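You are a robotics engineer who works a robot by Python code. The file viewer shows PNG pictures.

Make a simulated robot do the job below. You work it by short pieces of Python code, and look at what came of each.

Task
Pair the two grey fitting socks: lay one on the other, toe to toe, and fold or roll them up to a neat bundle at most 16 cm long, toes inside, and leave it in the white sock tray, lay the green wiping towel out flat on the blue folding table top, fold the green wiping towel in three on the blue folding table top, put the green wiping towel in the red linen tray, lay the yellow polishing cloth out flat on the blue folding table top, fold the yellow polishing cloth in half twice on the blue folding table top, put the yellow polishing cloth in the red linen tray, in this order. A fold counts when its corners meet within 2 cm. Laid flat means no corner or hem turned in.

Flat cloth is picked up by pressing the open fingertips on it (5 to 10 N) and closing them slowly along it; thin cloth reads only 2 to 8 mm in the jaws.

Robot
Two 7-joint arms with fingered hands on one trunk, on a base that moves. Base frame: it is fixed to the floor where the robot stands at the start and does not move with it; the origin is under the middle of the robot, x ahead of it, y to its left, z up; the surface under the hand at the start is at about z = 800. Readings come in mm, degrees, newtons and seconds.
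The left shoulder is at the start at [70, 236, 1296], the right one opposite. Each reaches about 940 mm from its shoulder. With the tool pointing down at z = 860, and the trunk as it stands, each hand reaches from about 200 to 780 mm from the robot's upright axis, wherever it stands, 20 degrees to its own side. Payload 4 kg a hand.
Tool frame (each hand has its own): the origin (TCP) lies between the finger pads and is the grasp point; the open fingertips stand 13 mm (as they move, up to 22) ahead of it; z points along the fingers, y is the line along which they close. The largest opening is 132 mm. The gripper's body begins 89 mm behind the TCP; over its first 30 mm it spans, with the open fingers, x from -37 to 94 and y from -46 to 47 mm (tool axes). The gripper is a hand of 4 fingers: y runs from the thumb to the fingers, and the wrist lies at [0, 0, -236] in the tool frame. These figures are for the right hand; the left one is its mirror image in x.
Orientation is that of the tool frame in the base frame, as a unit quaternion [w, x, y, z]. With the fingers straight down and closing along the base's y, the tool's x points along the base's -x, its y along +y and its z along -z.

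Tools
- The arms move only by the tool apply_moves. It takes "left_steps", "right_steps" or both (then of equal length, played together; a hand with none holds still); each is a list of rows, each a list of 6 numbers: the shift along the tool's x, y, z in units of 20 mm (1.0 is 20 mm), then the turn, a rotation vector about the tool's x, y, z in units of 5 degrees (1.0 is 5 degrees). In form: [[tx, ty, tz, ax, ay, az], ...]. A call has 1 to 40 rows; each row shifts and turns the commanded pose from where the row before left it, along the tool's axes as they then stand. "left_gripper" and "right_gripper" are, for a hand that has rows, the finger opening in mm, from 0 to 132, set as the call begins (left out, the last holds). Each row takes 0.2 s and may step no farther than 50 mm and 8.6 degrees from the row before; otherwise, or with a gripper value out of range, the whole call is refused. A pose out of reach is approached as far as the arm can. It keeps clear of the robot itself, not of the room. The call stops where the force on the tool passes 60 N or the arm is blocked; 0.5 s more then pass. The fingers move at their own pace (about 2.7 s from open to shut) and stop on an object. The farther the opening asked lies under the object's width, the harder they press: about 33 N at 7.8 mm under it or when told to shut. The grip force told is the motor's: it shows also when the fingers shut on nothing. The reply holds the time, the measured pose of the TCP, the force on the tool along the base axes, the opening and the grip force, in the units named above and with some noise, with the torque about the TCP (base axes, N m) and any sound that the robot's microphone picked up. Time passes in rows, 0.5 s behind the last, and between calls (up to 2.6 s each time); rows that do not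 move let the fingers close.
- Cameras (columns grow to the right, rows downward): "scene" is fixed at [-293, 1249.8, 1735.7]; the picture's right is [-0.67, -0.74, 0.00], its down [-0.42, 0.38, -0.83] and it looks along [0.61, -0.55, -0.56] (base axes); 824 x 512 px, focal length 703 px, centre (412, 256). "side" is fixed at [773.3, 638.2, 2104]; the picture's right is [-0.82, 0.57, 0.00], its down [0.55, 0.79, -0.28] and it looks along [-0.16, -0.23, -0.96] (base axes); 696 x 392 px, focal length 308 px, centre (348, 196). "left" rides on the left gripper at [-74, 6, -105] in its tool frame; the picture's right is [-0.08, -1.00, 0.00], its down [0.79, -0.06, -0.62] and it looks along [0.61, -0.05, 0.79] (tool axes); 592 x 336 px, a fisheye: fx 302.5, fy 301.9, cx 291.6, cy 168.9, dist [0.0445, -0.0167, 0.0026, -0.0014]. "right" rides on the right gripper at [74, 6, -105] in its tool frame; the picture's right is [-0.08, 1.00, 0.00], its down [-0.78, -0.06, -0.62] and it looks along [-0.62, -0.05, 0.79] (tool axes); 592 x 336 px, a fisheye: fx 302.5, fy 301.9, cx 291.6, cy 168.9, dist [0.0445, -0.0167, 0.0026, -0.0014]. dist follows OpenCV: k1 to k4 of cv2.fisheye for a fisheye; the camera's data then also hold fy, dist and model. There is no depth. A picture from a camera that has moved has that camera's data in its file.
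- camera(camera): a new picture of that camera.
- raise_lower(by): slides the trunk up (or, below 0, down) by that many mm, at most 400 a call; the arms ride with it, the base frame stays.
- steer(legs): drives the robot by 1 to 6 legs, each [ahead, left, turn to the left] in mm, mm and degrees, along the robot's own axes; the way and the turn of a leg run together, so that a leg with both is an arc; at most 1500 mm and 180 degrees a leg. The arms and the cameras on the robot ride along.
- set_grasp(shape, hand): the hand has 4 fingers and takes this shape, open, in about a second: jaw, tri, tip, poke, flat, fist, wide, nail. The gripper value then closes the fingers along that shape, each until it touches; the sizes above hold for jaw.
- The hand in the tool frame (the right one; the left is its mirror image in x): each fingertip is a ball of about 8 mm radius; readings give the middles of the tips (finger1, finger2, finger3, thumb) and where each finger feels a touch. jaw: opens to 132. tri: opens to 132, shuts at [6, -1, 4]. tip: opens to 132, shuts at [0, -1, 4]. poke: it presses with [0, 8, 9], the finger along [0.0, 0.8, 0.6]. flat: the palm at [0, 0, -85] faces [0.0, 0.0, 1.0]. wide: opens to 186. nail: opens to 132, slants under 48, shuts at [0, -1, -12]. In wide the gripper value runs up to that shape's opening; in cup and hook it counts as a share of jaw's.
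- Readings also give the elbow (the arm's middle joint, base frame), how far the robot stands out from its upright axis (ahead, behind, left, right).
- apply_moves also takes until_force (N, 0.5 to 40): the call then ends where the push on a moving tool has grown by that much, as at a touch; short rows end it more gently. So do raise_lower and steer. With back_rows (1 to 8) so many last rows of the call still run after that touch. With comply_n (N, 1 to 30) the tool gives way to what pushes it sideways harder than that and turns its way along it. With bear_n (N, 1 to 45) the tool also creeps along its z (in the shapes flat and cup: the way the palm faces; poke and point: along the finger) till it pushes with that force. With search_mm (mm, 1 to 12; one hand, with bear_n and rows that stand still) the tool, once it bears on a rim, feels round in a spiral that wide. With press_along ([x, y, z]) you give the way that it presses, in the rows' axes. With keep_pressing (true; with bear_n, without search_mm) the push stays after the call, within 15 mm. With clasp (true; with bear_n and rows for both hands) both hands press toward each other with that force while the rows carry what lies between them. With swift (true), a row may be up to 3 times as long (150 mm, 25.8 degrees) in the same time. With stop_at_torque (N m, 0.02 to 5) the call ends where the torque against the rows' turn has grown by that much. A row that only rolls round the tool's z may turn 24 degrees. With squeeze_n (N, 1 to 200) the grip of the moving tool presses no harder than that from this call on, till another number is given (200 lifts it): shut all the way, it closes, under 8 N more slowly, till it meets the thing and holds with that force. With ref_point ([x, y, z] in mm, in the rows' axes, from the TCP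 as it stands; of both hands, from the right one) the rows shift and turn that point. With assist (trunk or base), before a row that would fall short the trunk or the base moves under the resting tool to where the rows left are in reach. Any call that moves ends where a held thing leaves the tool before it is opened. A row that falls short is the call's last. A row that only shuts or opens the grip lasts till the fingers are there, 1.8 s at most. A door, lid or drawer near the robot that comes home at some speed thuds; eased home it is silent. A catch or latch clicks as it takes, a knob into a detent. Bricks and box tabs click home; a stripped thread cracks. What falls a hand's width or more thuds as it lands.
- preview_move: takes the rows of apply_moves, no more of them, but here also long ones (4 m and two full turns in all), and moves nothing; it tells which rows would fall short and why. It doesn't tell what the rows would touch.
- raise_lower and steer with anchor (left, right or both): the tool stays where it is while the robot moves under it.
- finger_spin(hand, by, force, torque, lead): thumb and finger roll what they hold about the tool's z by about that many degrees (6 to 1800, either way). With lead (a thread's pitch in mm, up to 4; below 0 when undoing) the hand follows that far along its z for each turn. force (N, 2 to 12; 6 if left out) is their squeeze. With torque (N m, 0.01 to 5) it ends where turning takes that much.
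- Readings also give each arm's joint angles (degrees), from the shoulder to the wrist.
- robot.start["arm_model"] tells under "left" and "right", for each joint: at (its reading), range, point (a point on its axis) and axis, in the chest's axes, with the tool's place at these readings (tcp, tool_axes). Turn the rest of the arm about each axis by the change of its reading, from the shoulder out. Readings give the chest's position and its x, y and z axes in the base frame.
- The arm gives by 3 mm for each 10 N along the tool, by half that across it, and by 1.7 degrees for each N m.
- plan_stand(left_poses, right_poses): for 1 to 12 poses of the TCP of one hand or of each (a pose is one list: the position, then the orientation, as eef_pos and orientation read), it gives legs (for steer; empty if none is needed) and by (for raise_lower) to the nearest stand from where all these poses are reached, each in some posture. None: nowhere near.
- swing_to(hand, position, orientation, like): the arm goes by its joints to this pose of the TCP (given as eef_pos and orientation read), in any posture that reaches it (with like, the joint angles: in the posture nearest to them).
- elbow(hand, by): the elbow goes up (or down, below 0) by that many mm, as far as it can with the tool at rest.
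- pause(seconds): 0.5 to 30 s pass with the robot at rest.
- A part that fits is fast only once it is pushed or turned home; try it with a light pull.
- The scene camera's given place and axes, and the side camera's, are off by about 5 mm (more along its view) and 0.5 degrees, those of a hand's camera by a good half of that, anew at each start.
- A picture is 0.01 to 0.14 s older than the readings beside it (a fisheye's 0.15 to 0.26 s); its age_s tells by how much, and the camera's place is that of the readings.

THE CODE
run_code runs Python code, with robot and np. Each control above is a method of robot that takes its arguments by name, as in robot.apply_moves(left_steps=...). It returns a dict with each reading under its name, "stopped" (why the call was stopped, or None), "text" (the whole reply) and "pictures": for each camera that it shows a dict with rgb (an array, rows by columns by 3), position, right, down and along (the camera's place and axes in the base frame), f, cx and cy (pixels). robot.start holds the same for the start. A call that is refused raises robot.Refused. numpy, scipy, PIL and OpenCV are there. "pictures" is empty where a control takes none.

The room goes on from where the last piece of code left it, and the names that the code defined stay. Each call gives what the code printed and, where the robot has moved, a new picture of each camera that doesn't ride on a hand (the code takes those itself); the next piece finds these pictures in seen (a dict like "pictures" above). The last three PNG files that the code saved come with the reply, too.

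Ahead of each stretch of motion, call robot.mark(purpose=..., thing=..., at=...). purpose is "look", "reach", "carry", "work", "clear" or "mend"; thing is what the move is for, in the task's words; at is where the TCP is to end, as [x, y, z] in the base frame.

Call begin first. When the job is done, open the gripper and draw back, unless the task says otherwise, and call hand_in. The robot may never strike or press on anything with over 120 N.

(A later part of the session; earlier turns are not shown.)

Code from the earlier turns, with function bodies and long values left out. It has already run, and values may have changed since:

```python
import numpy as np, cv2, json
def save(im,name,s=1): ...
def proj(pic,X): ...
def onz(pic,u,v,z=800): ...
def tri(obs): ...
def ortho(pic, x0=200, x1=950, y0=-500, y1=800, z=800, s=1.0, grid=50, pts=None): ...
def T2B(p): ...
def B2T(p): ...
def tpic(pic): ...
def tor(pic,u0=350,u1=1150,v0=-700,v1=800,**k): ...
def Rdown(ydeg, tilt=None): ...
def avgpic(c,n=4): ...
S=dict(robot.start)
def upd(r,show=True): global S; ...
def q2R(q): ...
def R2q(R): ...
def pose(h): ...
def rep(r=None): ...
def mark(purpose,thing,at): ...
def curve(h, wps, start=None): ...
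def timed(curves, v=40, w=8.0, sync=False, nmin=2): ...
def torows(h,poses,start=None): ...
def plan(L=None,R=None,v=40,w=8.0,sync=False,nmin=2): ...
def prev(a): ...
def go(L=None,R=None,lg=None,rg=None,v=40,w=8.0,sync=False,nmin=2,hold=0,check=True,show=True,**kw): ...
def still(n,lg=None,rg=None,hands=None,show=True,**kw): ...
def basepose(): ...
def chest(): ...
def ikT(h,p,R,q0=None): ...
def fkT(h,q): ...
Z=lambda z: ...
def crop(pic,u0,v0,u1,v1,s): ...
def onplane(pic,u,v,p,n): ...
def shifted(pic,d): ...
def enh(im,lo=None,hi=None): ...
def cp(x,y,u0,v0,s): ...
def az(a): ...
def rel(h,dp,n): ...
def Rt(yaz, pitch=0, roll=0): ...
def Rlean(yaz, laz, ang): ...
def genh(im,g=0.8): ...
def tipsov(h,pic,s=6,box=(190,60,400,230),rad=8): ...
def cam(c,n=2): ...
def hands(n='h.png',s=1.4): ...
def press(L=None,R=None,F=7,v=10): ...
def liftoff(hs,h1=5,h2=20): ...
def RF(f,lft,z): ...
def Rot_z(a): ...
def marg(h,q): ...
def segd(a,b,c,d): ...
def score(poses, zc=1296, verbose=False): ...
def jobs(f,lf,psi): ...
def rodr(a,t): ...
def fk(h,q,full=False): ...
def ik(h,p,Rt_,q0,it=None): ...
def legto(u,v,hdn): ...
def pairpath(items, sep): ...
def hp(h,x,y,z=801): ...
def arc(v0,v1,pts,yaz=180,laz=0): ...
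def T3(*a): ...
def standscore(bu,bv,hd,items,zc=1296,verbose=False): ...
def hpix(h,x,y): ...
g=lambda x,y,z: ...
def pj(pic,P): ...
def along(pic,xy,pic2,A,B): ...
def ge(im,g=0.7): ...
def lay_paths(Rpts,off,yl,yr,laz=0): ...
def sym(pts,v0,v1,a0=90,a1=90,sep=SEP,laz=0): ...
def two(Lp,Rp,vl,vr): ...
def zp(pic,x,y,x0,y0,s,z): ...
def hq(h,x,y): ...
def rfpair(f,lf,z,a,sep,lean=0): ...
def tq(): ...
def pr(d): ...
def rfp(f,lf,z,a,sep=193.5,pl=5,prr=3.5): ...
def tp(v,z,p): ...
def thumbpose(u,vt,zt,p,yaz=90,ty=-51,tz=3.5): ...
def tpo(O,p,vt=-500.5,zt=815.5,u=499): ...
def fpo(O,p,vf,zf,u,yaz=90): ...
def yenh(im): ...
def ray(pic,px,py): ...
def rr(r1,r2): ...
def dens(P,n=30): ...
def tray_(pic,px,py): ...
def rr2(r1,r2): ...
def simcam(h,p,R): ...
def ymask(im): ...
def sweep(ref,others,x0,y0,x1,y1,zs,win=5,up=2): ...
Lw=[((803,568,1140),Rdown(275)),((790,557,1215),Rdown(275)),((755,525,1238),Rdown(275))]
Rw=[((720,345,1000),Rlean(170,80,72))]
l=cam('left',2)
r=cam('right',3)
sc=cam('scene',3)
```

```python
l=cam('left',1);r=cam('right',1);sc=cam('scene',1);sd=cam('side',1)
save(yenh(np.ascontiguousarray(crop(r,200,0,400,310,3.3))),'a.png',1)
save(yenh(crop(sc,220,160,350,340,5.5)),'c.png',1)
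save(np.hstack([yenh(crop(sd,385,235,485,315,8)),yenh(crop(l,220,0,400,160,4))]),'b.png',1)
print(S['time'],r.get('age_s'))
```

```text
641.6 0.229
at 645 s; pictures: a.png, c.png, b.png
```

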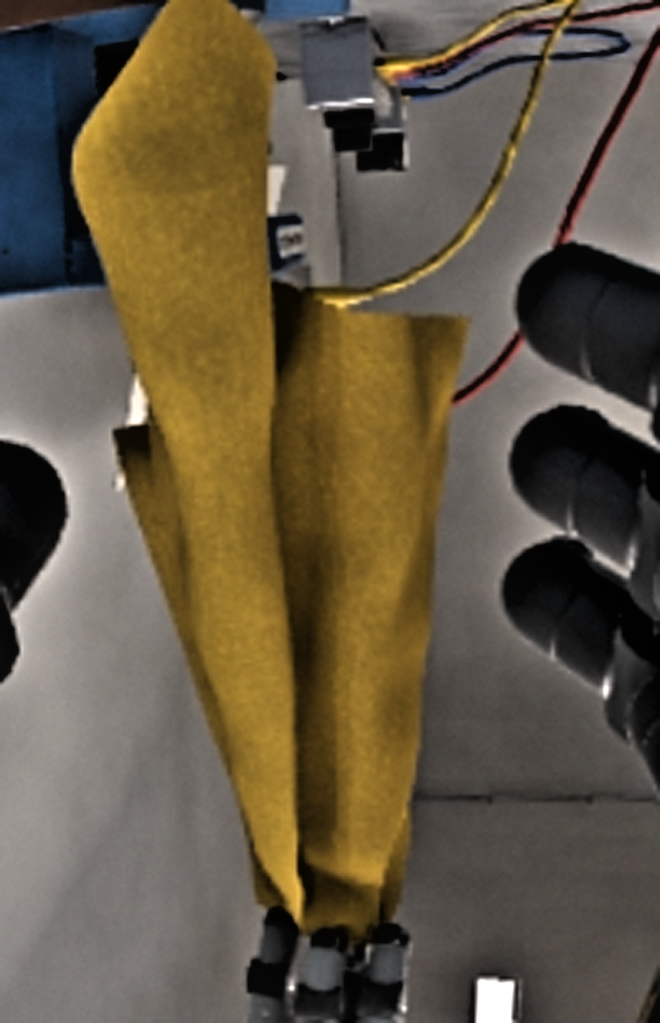

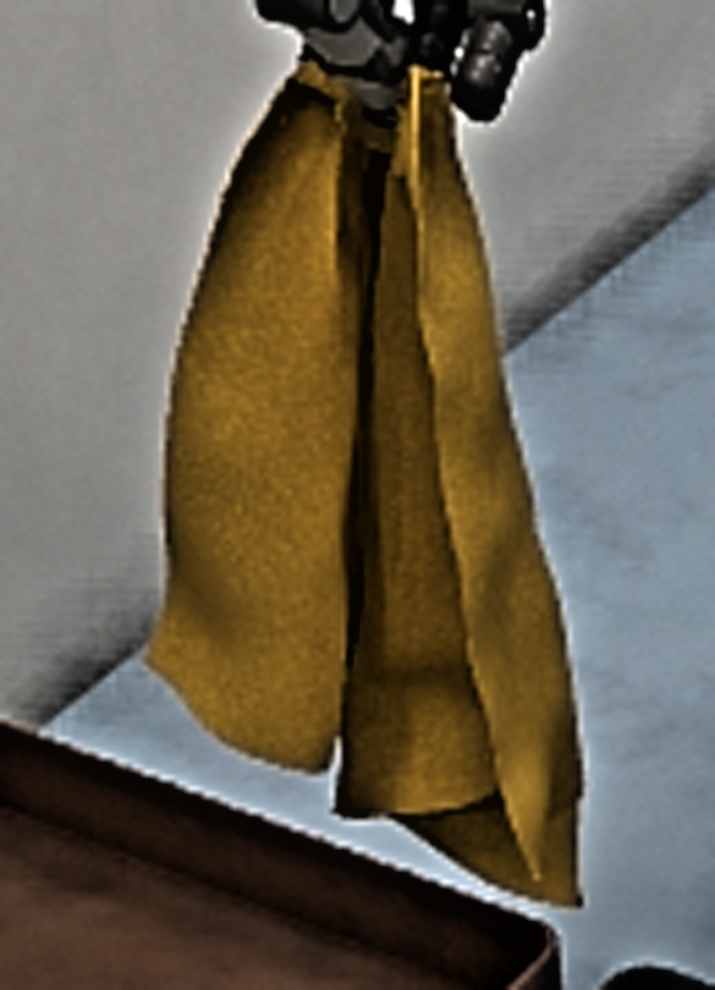

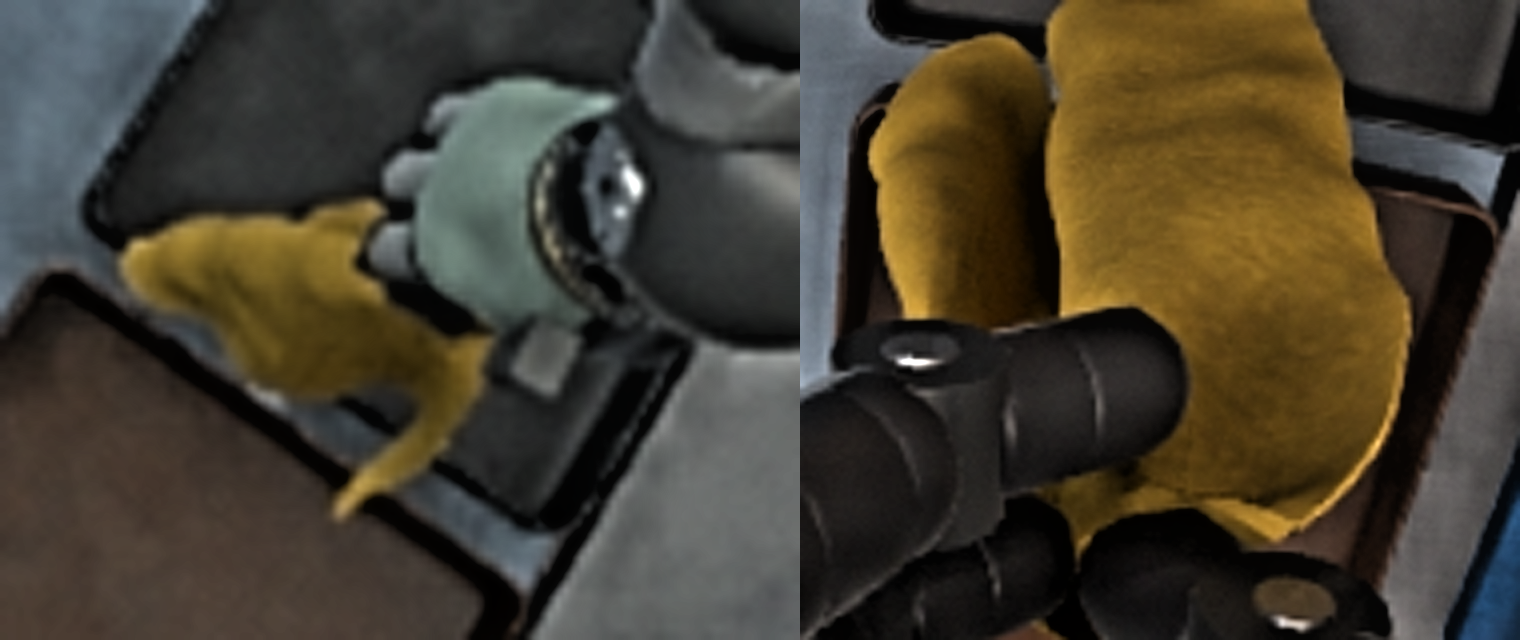

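```python
Sx=lambda x,y:tray_(sc,*cp(x,y,220,160,5.5));Rx=lambda x,y:tray_(r,*cp(x,y,200,0,3.3));Lx=lambda x,y:tray_(l,*cp(x-800,y,220,0,4));Dx=lambda x,y:tray_(sd,*cp(x,y,385,235,8))
print('fold',rr2(Sx(581,906),Rx(470,318)))
print('C?',rr2(Sx(540,882),Rx(470,318)))
print('A',rr2(Sx(147,660),Rx(113,430)),rr2(Dx(338,520),Rx(113,430)))
print('D-ish',rr2(Dx(120,262),Rx(205,0)))
# hem 1: scene curve against the left camera's edge
Ld=[Lx(x,y) for x,y in dens([(1290,535),(1350,490),(1400,390),(1408,300),(1375,215),(1350,160),(1340,80),(1305,0)])]
for x,y in [(415,80),(420,200),(425,330),(440,450),(460,600),(480,700),(500,800),(540,882)]:
    o=[rr2(Sx(x,y),q) for q in Ld];k=int(np.argmin([e[1] for e in o]));print((x,y),o[k],k)
Rd=[Rx(x,y) for x,y in dens([(275,290),(320,308),(410,316),(470,318)])]
for x,y in [(390,818),(450,858),(500,885),(540,900),(540,882)]:
    o=[rr2(Sx(x,y),q) for q in Rd];k=int(np.argmin([e[1] for e in o]));print('bottom',(x,y),o[k],k)
save(genh(crop(sc,280,270,340,335,14)),'a.png',1)
save(genh(crop(r,270,70,360,150,11)),'b.png',1)
```

```text
fold (array([698.5, 564. , 996.9]), 14.2)
C? (array([ 703.7,  570.1, 1001.9]), 1.1)
A (array([ 840.6,  574.8, 1039.1]), 0.1) (array([ 841. ,  580.3, 1040.5]), 3.6)
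D-ish (array([773.5, 470.2, 904.5]), 25.1)
(415, 80) (array([ 738.9,  544.5, 1248.1]), 0.0) 1
(420, 200) (array([ 729.6,  559.4, 1220.9]), 0.1) 70
(425, 330) (array([ 727.5,  565.8, 1184. ]), 0.0) 107
(440, 450) (array([ 725. ,  568. , 1146.8]), 0.1) 144
(460, 600) (array([ 719.2,  573.4, 1101. ]), 0.2) 175
(480, 700) (array([ 714.5,  575.2, 1068.5]), 0.1) 192
(500, 800) (array([ 709.9,  576.4, 1034.5]), 0.3) 206
(540, 882) (array([ 704.7,  577. , 1006.8]), 10.9) 210
bottom (390, 818) (array([769.2, 555.6, 989.5]), 2.6) 0
bottom (450, 858) (array([735.2, 571.5, 999.7]), 0.3) 50
bottom (500, 885) (array([ 712.1,  578. , 1002.7]), 0.0) 79
bottom (540, 900) (array([ 702.3,  574.6, 1001.1]), 5.3) 90
bottom (540, 882) (array([ 703.7,  570.1, 1001.9]), 1.1) 90
at 645 s; pictures: a.png, b.png
```

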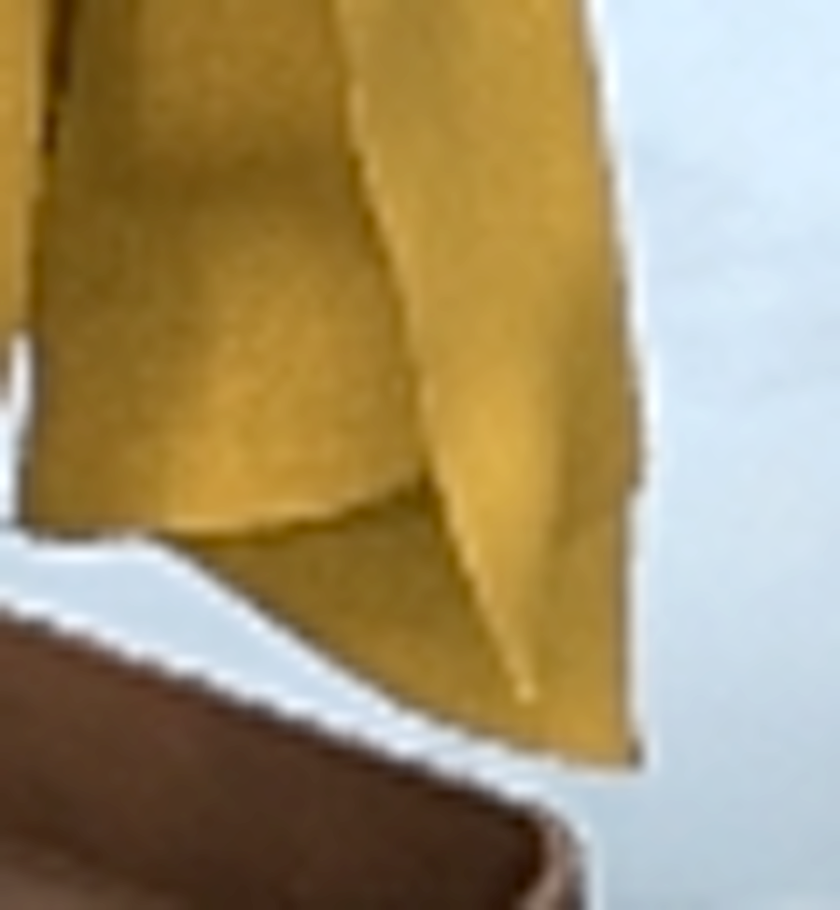

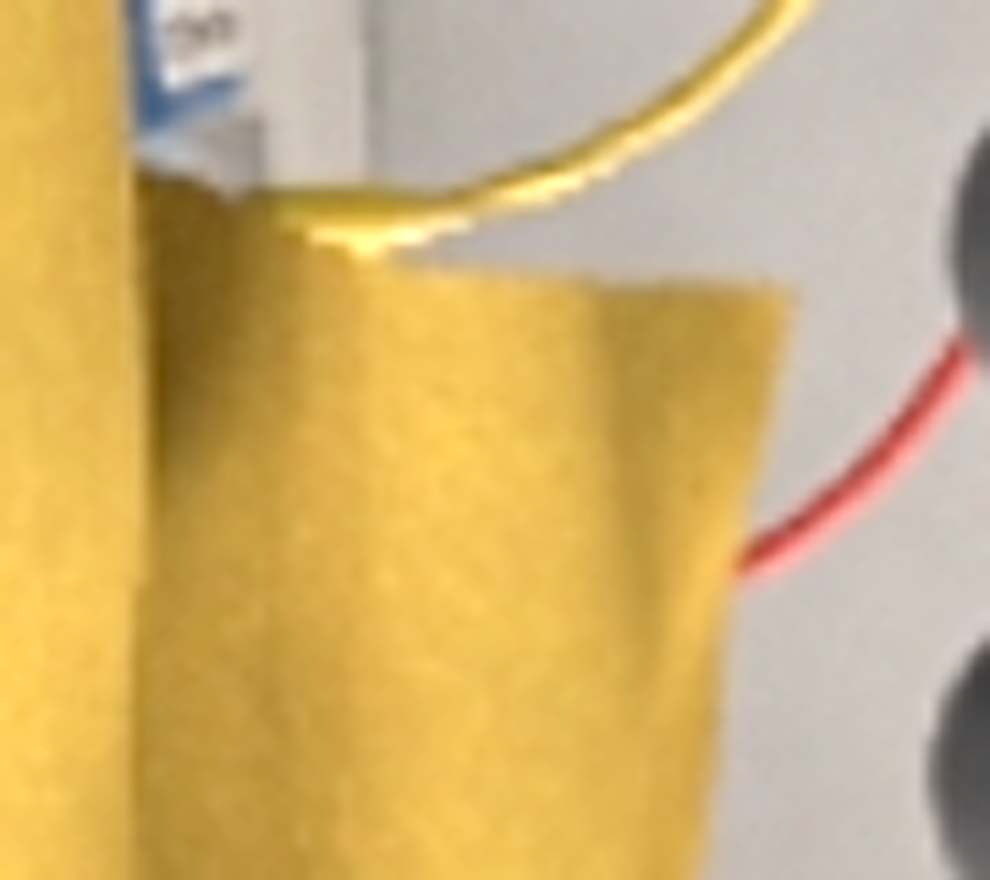

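```python
print('D',rr2(Sx(581,906),Dx(120,262)))
Dd=[Dx(x,y) for x,y in dens([(338,520),(365,498),(410,475),(450,432),(480,385),(490,345)])]
for x,y in [(147,660),(180,700),(220,745),(280,768),(330,772)]:
    o=[rr2(Sx(x,y),q) for q in Dd];k=int(np.argmin([e[1] for e in o]));print('bottom',(x,y),o[k],k)
Rd=[Rx(x,y) for x,y in dens([(113,430),(150,530),(190,660),(235,790),(255,900)])]
for x,y in [(147,660),(165,590),(167,450),(190,300),(235,160),(295,70)]:
    o=[rr2(Sx(x,y),q) for q in Rd];k=int(np.argmin([e[1] for e in o]));print('hem2',(x,y),o[k],k)
```

```text
D (array([777.5, 464.2, 883.7]), 13.4)
bottom (147, 660) (array([ 833.9,  581.8, 1045.9]), 0.1) 13
bottom (180, 700) (array([ 813.7,  591.6, 1044.4]), 0.0) 50
bottom (220, 745) (array([ 794. ,  598.8, 1039.5]), 0.1) 76
bottom (280, 768) (array([ 769.9,  601. , 1041.3]), 0.2) 107
bottom (330, 772) (array([ 753.6,  598.5, 1044.1]), 0.2) 132
hem2 (147, 660) (array([ 840.6,  574.8, 1039.1]), 0.1) 0
hem2 (165, 590) (array([ 832.4,  571. , 1065.2]), 0.4) 20
hem2 (167, 450) (array([ 822.1,  572. , 1119.4]), 0.1) 52
hem2 (190, 300) (array([ 809.9,  566.6, 1170.5]), 0.6) 79
hem2 (235, 160) (array([ 799. ,  552.2, 1211.6]), 0.3) 105
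hem2 (295, 70) (array([ 791.8,  533.2, 1229.5]), 6.7) 120
at 645 s; pictures: none, as the robot has not moved
```

```python
mark('reach','yellow polishing cloth',[745,440,1052])
go(L=[((682,505,1239),Rdown(197))],R=[((737,368,1062),Rlean(170,80,77))],v=14,w=5,rg=50,hold=3)
for i in range(2):
    r=cam('right',1);sc=cam('scene',1);sd=cam('side',1)
save(genh(r['rgb']),'a.png',2)
save(yenh(crop(sc,260,170,420,370,5)),'c.png',1)
save(yenh(crop(sd,355,195,485,305,7)),'b.png',1)
```

```text
t 649.2 stopped: None
   > left_mean force: [0.0, -0.01, -0.13]
   > right_mean force: [0.0, -0.01, 0.01]
   > left joints allow a turn about the tool's z of: [180.0, -170.0]
   > right joints allow a turn about the tool's z of: [200.0, -160.0]
   > stops so far: 1, the hardest at 92 N
  left [ 681.8  504.3 1238.6] yaz 197.2 z [-0. -0. -1.] F [-0.3 -0.3 -0.3] open 0.0 grip 10.7 q [151, 24, -129, 106, -68, 50, 0]
  right [ 736.8  367.  1061.1] yaz 170.1 z [ 0.17  0.96 -0.23] F [ 0.3  0.4 -0.2] open 51.0 grip 0.0 q [84, 51, -111, 109, 4, 20, -18]
at 650 s; pictures: scene, side, a.png, c.png, b.png
```

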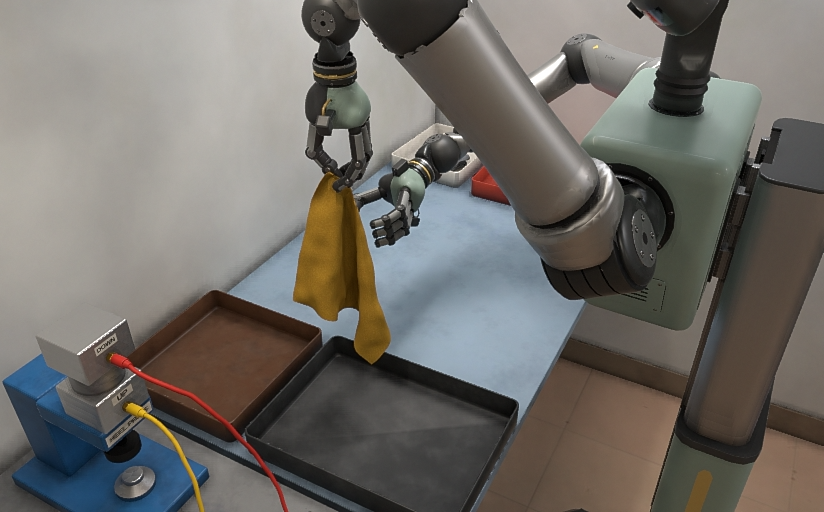

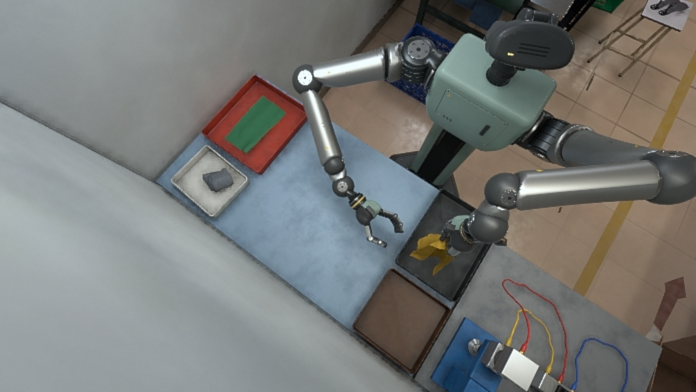

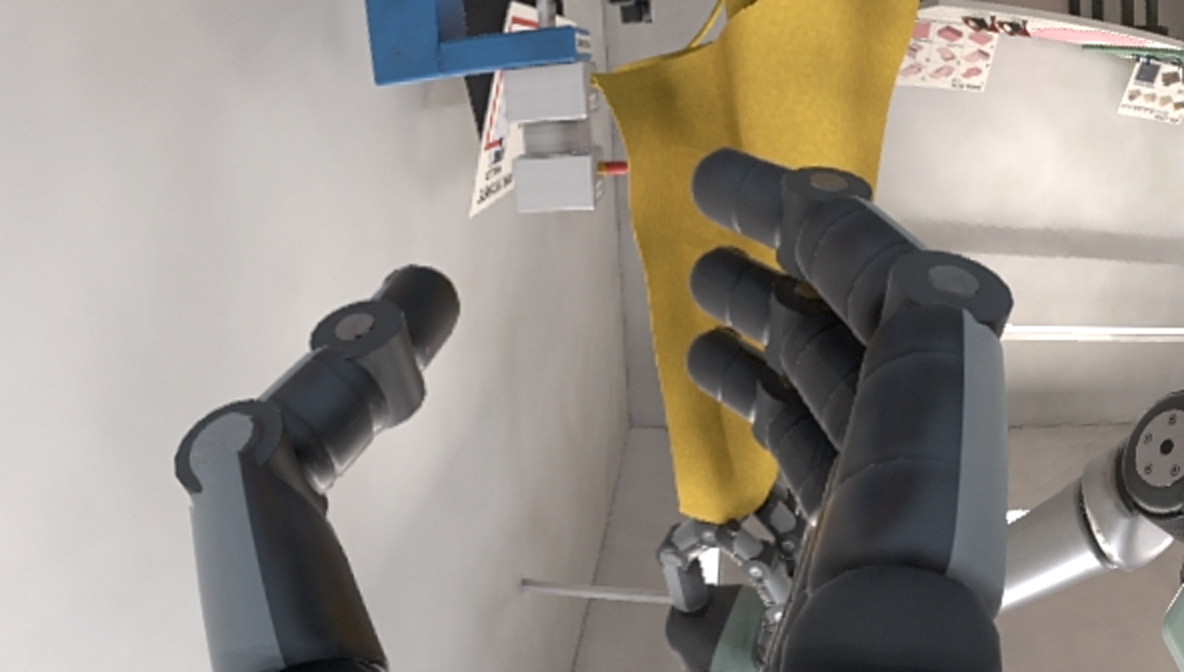

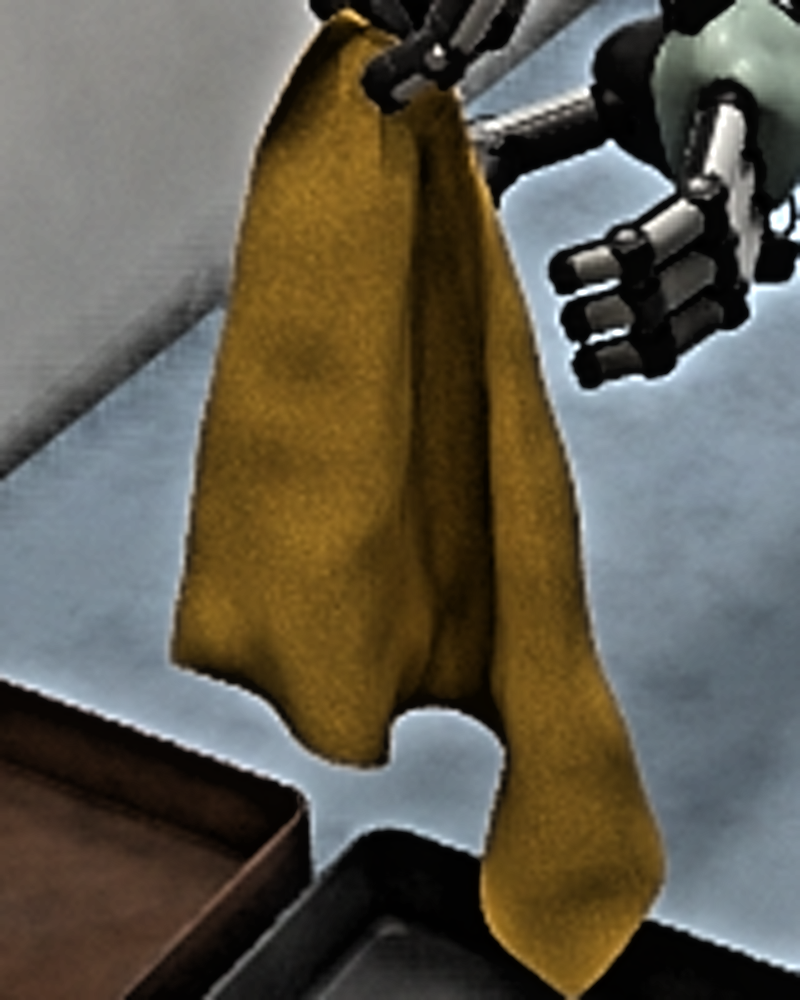

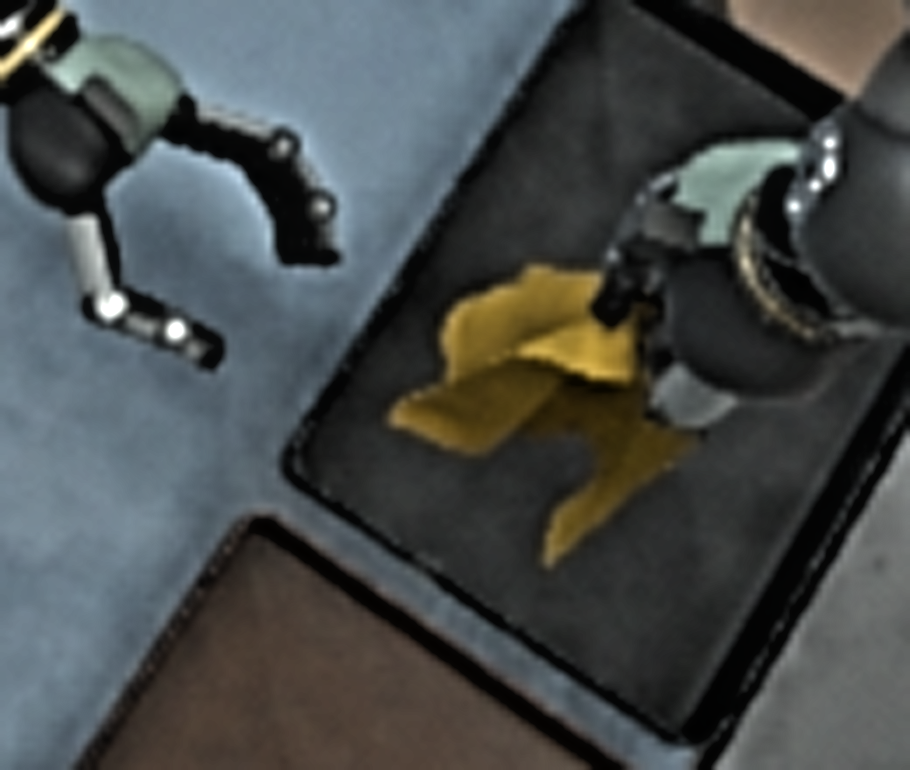

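```python
r=cam('right',2);sc=cam('scene',1);sd=cam('side',4);l=cam('left',1)
save(yenh(crop(r,270,0,400,130,7)),'a.png',1)
save(yenh(crop(sd,400,225,465,285,14)),'b.png',1)
save(genh(l['rgb']),'c.png',2)
```

```text
at 654 s; pictures: a.png, b.png, c.png
```

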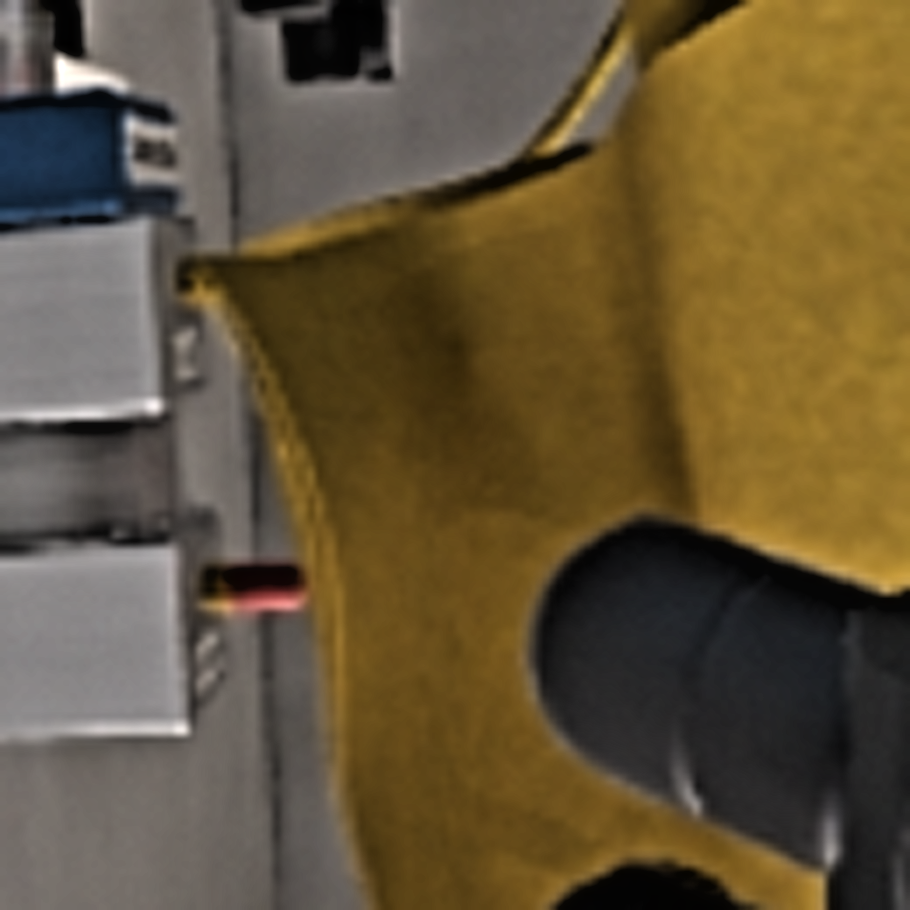

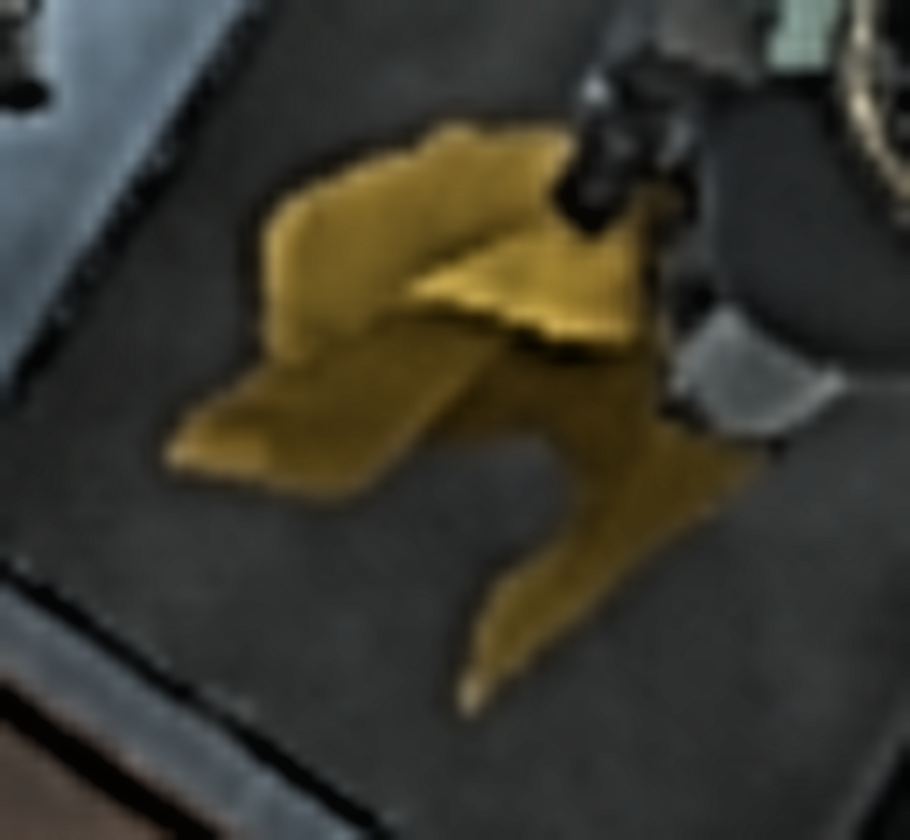

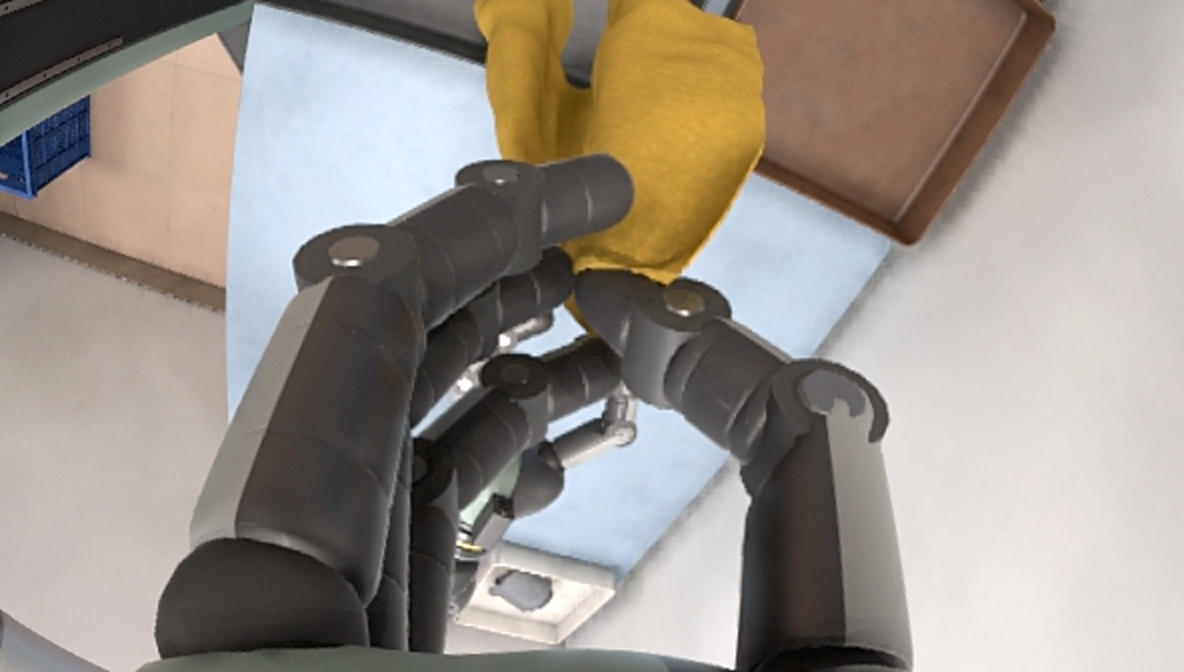

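```python
Rx=lambda x,y:tray_(r,*cp(x,y,270,0,7));Dx=lambda x,y:tray_(sd,*cp(x,y,400,225,14))
for p in [(165,457),(345,497),(255,375)]: print(p,rr2(Rx(183,266),Dx(*p)))
print('C',rr2(tray_(sc,*cp(172,660,260,170,5)),Dx(470,715)))
Dd=[Dx(x,y) for x,y in dens([(165,457),(260,485),(345,497),(430,440),(500,345)])]
for x,y in [(183,266),(300,225),(400,198),(500,168),(590,145)]:
    o=[rr2(Rx(x,y),q) for q in Dd];k=int(np.argmin([e[1] for e in o]));print('bottom',(x,y),o[k],k)
Dd=[Dx(x,y) for x,y in dens([(165,457),(210,410),(265,368),(400,320),(500,320)])]
for x,y in [(183,266),(230,340),(290,480),(320,650),(370,900)]:
    o=[rr2(Rx(x,y),q) for q in Dd];k=int(np.argmin([e[1] for e in o]));print('hem',(x,y),o[k],k)
# prediction from the earlier triangulation
Rz=Rot_z(-78);o0=np.array([756.2,525.9,1238.9]);o1=np.array([681.8,504.3,1238.6])
im=yenh(crop(r,270,0,400,230,4.5));im2=yenh(crop(sd,400,225,465,285,14))
for p in [(840.6,574.8,1039),(813.7,591.6,1044.4),(794,598.8,1039.5),(769.9,601,1041.3),(753.6,598.5,1044),(832.4,571,1065),(822,572,1119)]:
    q=o1+Rz@(np.array(p)-o0);a=proj(tpic(r),q);b=proj(tpic(sd),q);print(q.round(1))
    cv2.circle(im,(int((a[0]-270+.5)*4.5),int((a[1]+.5)*4.5)),5,(255,0,255),-1);cv2.circle(im2,(int((b[0]-400+.5)*14),int((b[1]-225+.5)*14)),5,(255,0,255),-1)
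save(im,'a.png',1);save(im2,'b.png',1)
```

```text
(165, 457) (array([ 748.6,  469.5, 1015.8]), 0.8)
(345, 497) (array([ 743.6,  508.2, 1018.4]), 24.9)
(255, 375) (array([ 734.4,  473.6, 1019.2]), 31.0)
C (array([ 756.3,  562.8, 1014.8]), 2.8)
bottom (183, 266) (array([ 748.6,  469.5, 1015.8]), 0.8) 0
bottom (300, 225) (array([ 739.6,  492.9, 1011.9]), 0.1) 30
bottom (400, 198) (array([ 729.8,  510.9, 1009. ]), 0.1) 58
bottom (500, 168) (array([ 718. ,  517. , 1005.7]), 0.0) 73
bottom (590, 145) (array([ 706.9,  521.8, 1003. ]), 0.2) 86
hem (183, 266) (array([ 748.6,  469.5, 1015.8]), 0.8) 0
hem (230, 340) (array([ 744.8,  469.5, 1023.6]), 0.1) 9
hem (290, 480) (array([ 739.5,  469.3, 1038.5]), 0.3) 24
hem (320, 650) (array([ 737.3,  468.6, 1056.4]), 0.2) 35
hem (370, 900) (array([ 733.1,  468.7, 1084.1]), 0.1) 54
[ 747.2  431.9 1038.7]
[ 758.   461.7 1044.1]
[ 761.   482.5 1039.2]
[ 758.1  506.5 1041. ]
[ 752.3  521.9 1043.7]
[ 741.8  439.1 1064.7]
[ 740.6  449.5 1118.7]
at 654 s; pictures: a.png, b.png
```

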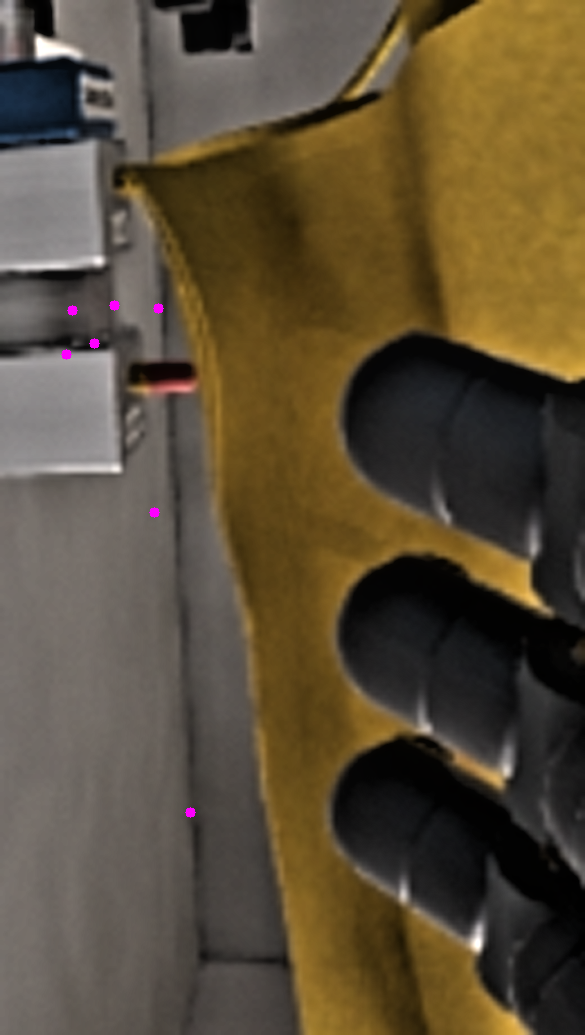

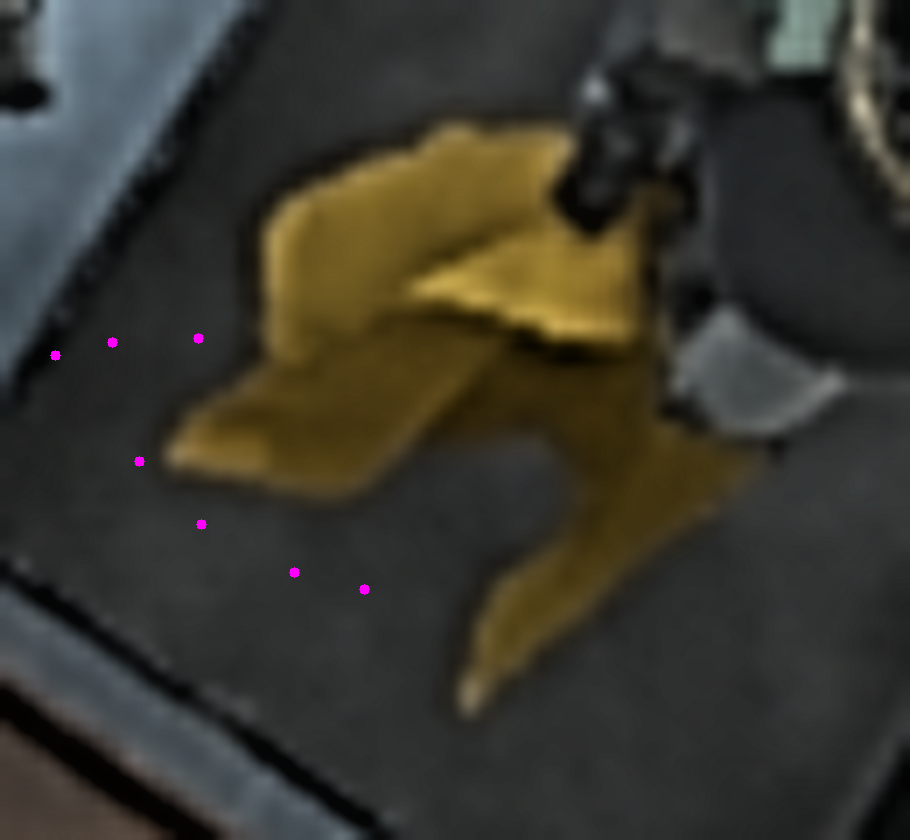

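```python
go(R=[((768,418,1026),Rlean(203,113,86))],v=16,w=6)
r=cam('right',2);sd=cam('side',3);sc=cam('scene',1)
save(genh(r['rgb']),'c.png',2)
save(yenh(crop(r,240,20,400,180,6)),'a.png',1)
save(yenh(crop(sd,385,215,465,285,12)),'b.png',1)
```

```text
t 655.6 stopped: None
   > right joints allow a turn about the tool's z of: [270.0, -220.0]
   > stops so far: 1, the hardest at 92 N
  left [ 681.4  504.4 1238.9] yaz 197.2 z [-0. -0. -1.] F [0.  0.4 0. ] open 0.0 grip 11.4 q [152, 24, -128, 106, -68, 50, 0]
  right [ 769.2  418.1 1027.5] yaz 203.0 z [-0.39  0.92 -0.06] F [-0.6 -0.2 -0.1] open 50.8 grip 0.1 q [74, 22, -106, 60, 7, 73, -19]
at 656 s; pictures: scene, side, c.png, a.png, b.png
```

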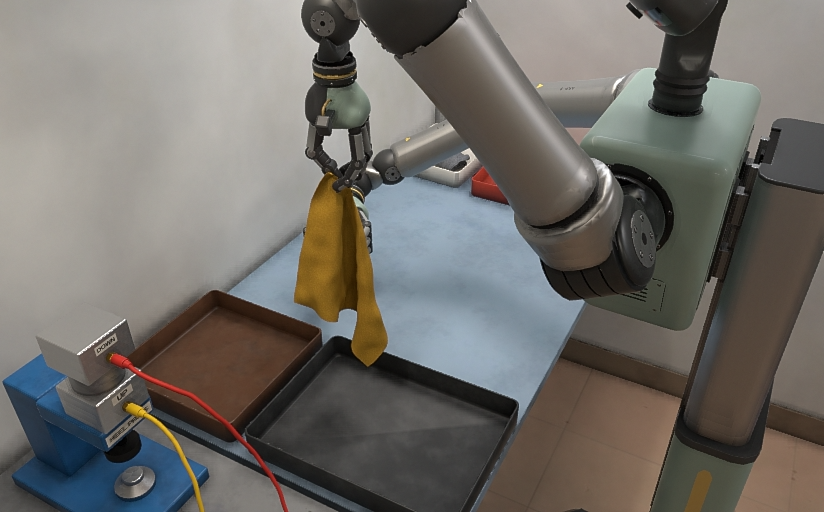

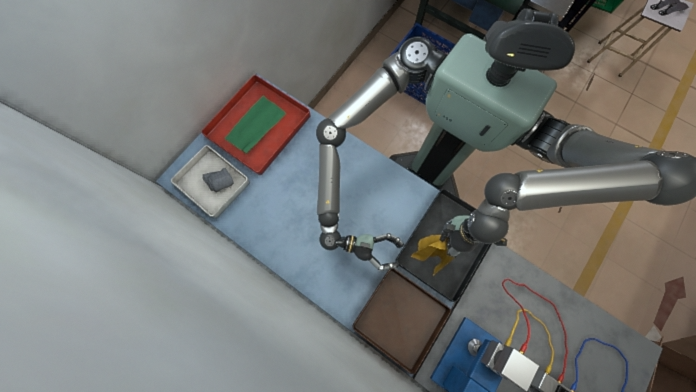

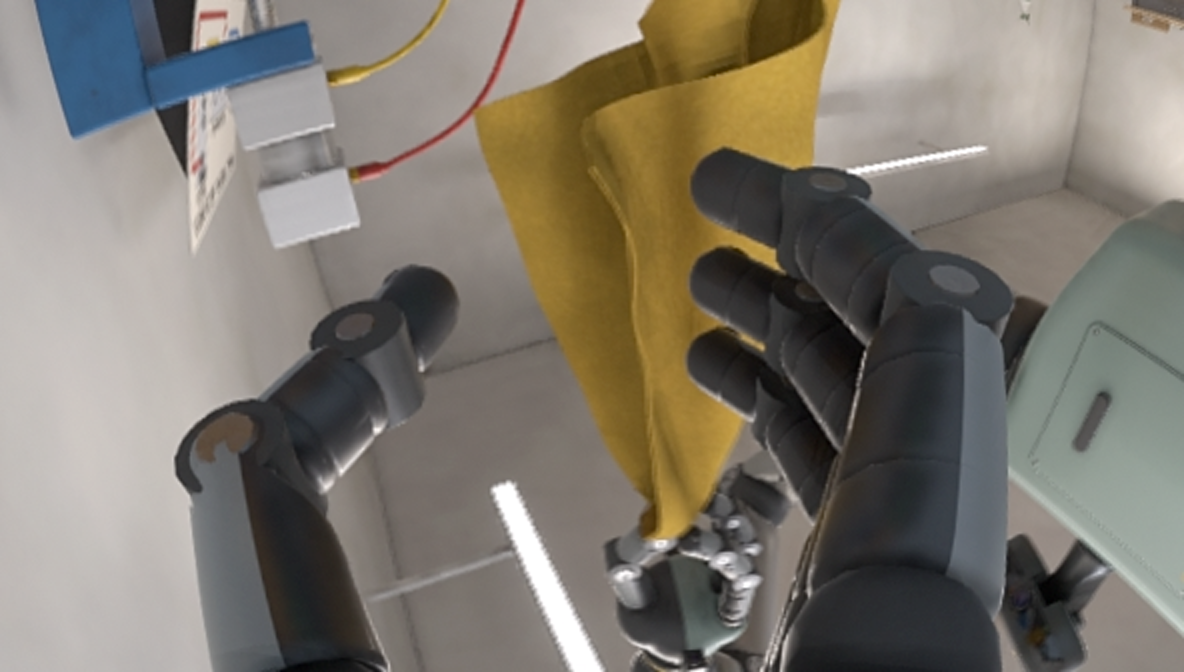

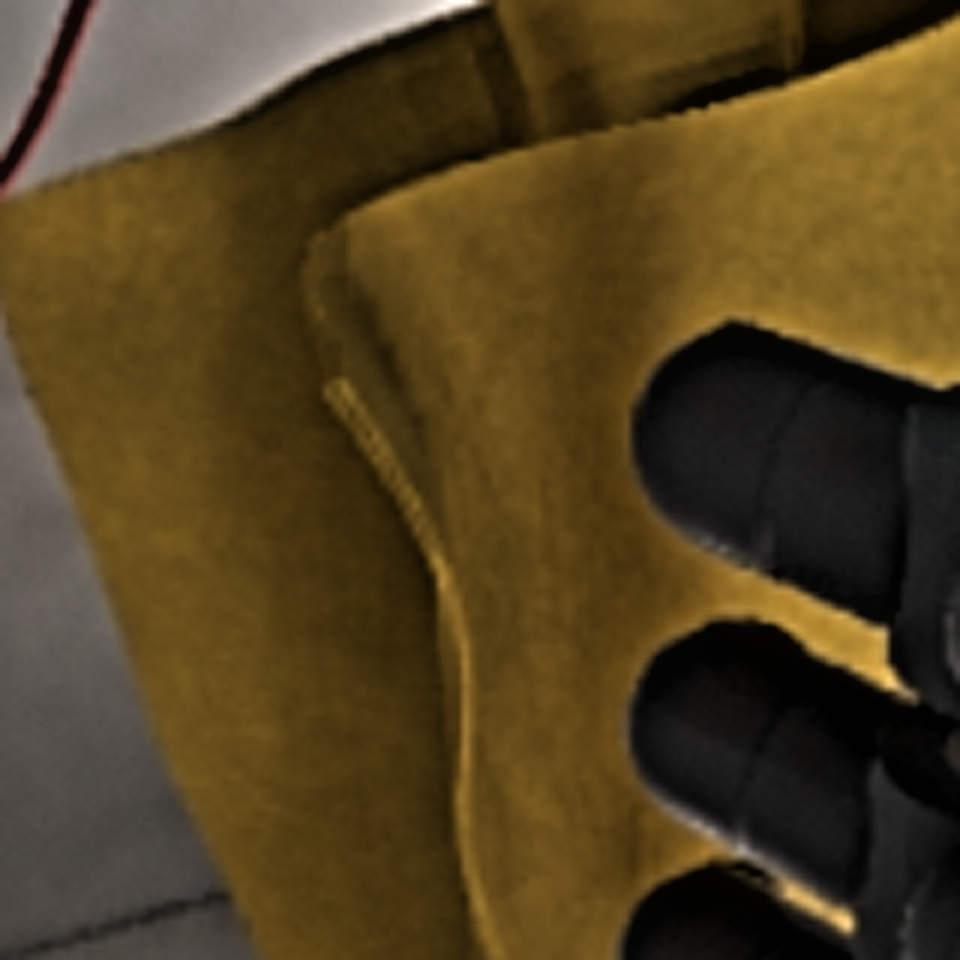

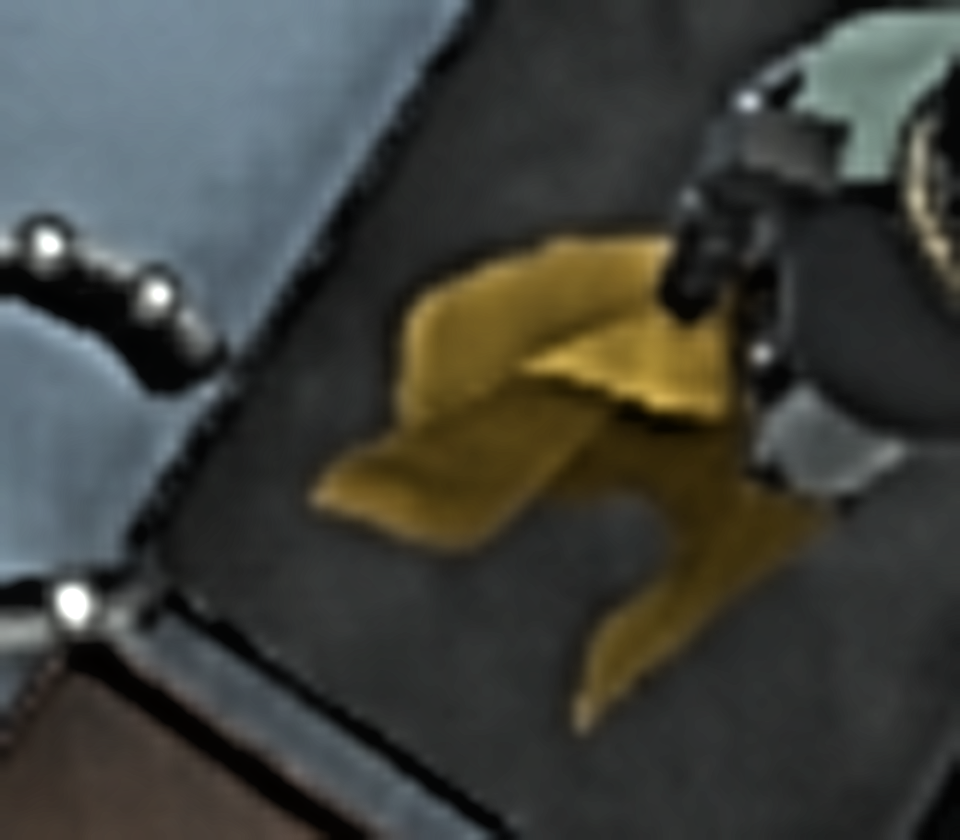

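```python
R2=lambda x,y:tray_(r,*cp(x,y,240,20,6))
print(rr2(R2(335,385),tray_(sd,*cp(310,497,385,215,12))))
A=rr2(R2(335,385),tray_(sd,*cp(310,497,385,215,12)))[0]
tgt=A+Z(17)+(16-4.5)*az(113)+3*az(203)
print(tgt,prev(plan(R=[(tgt,Rlean(203,113,86))])))
go(R=[(tgt,Rlean(203,113,86))],v=12,rg=30,show=False)
r=cam('right',1);sd=cam('side',2)
save(yenh(crop(r,220,60,400,240,5)),'a.png',1)
save(yenh(crop(sd,385,215,465,285,12)),'b.png',1);rep()
```

```text
(array([ 746.3,  464.8, 1014.2]), 0.1)
[ 739.04507746  474.21361243 1031.2       ] True
  left [ 681.8  504.7 1238.6] yaz 197.2 z [-0. -0. -1.] F [ 0.1 -0.7 -0.6] open 0.0 grip 10.8 q [151, 24, -128, 106, -68, 50, 0]
  right [ 738.5  473.8 1029.1] yaz 203.0 z [-0.39  0.92 -0.07] F [-0.3 -0.8 -0.4] open 29.4 grip 0.1 q [75, 20, -107, 67, 6, 64, -20]
at 659 s; pictures: scene, side, a.png, b.png
```

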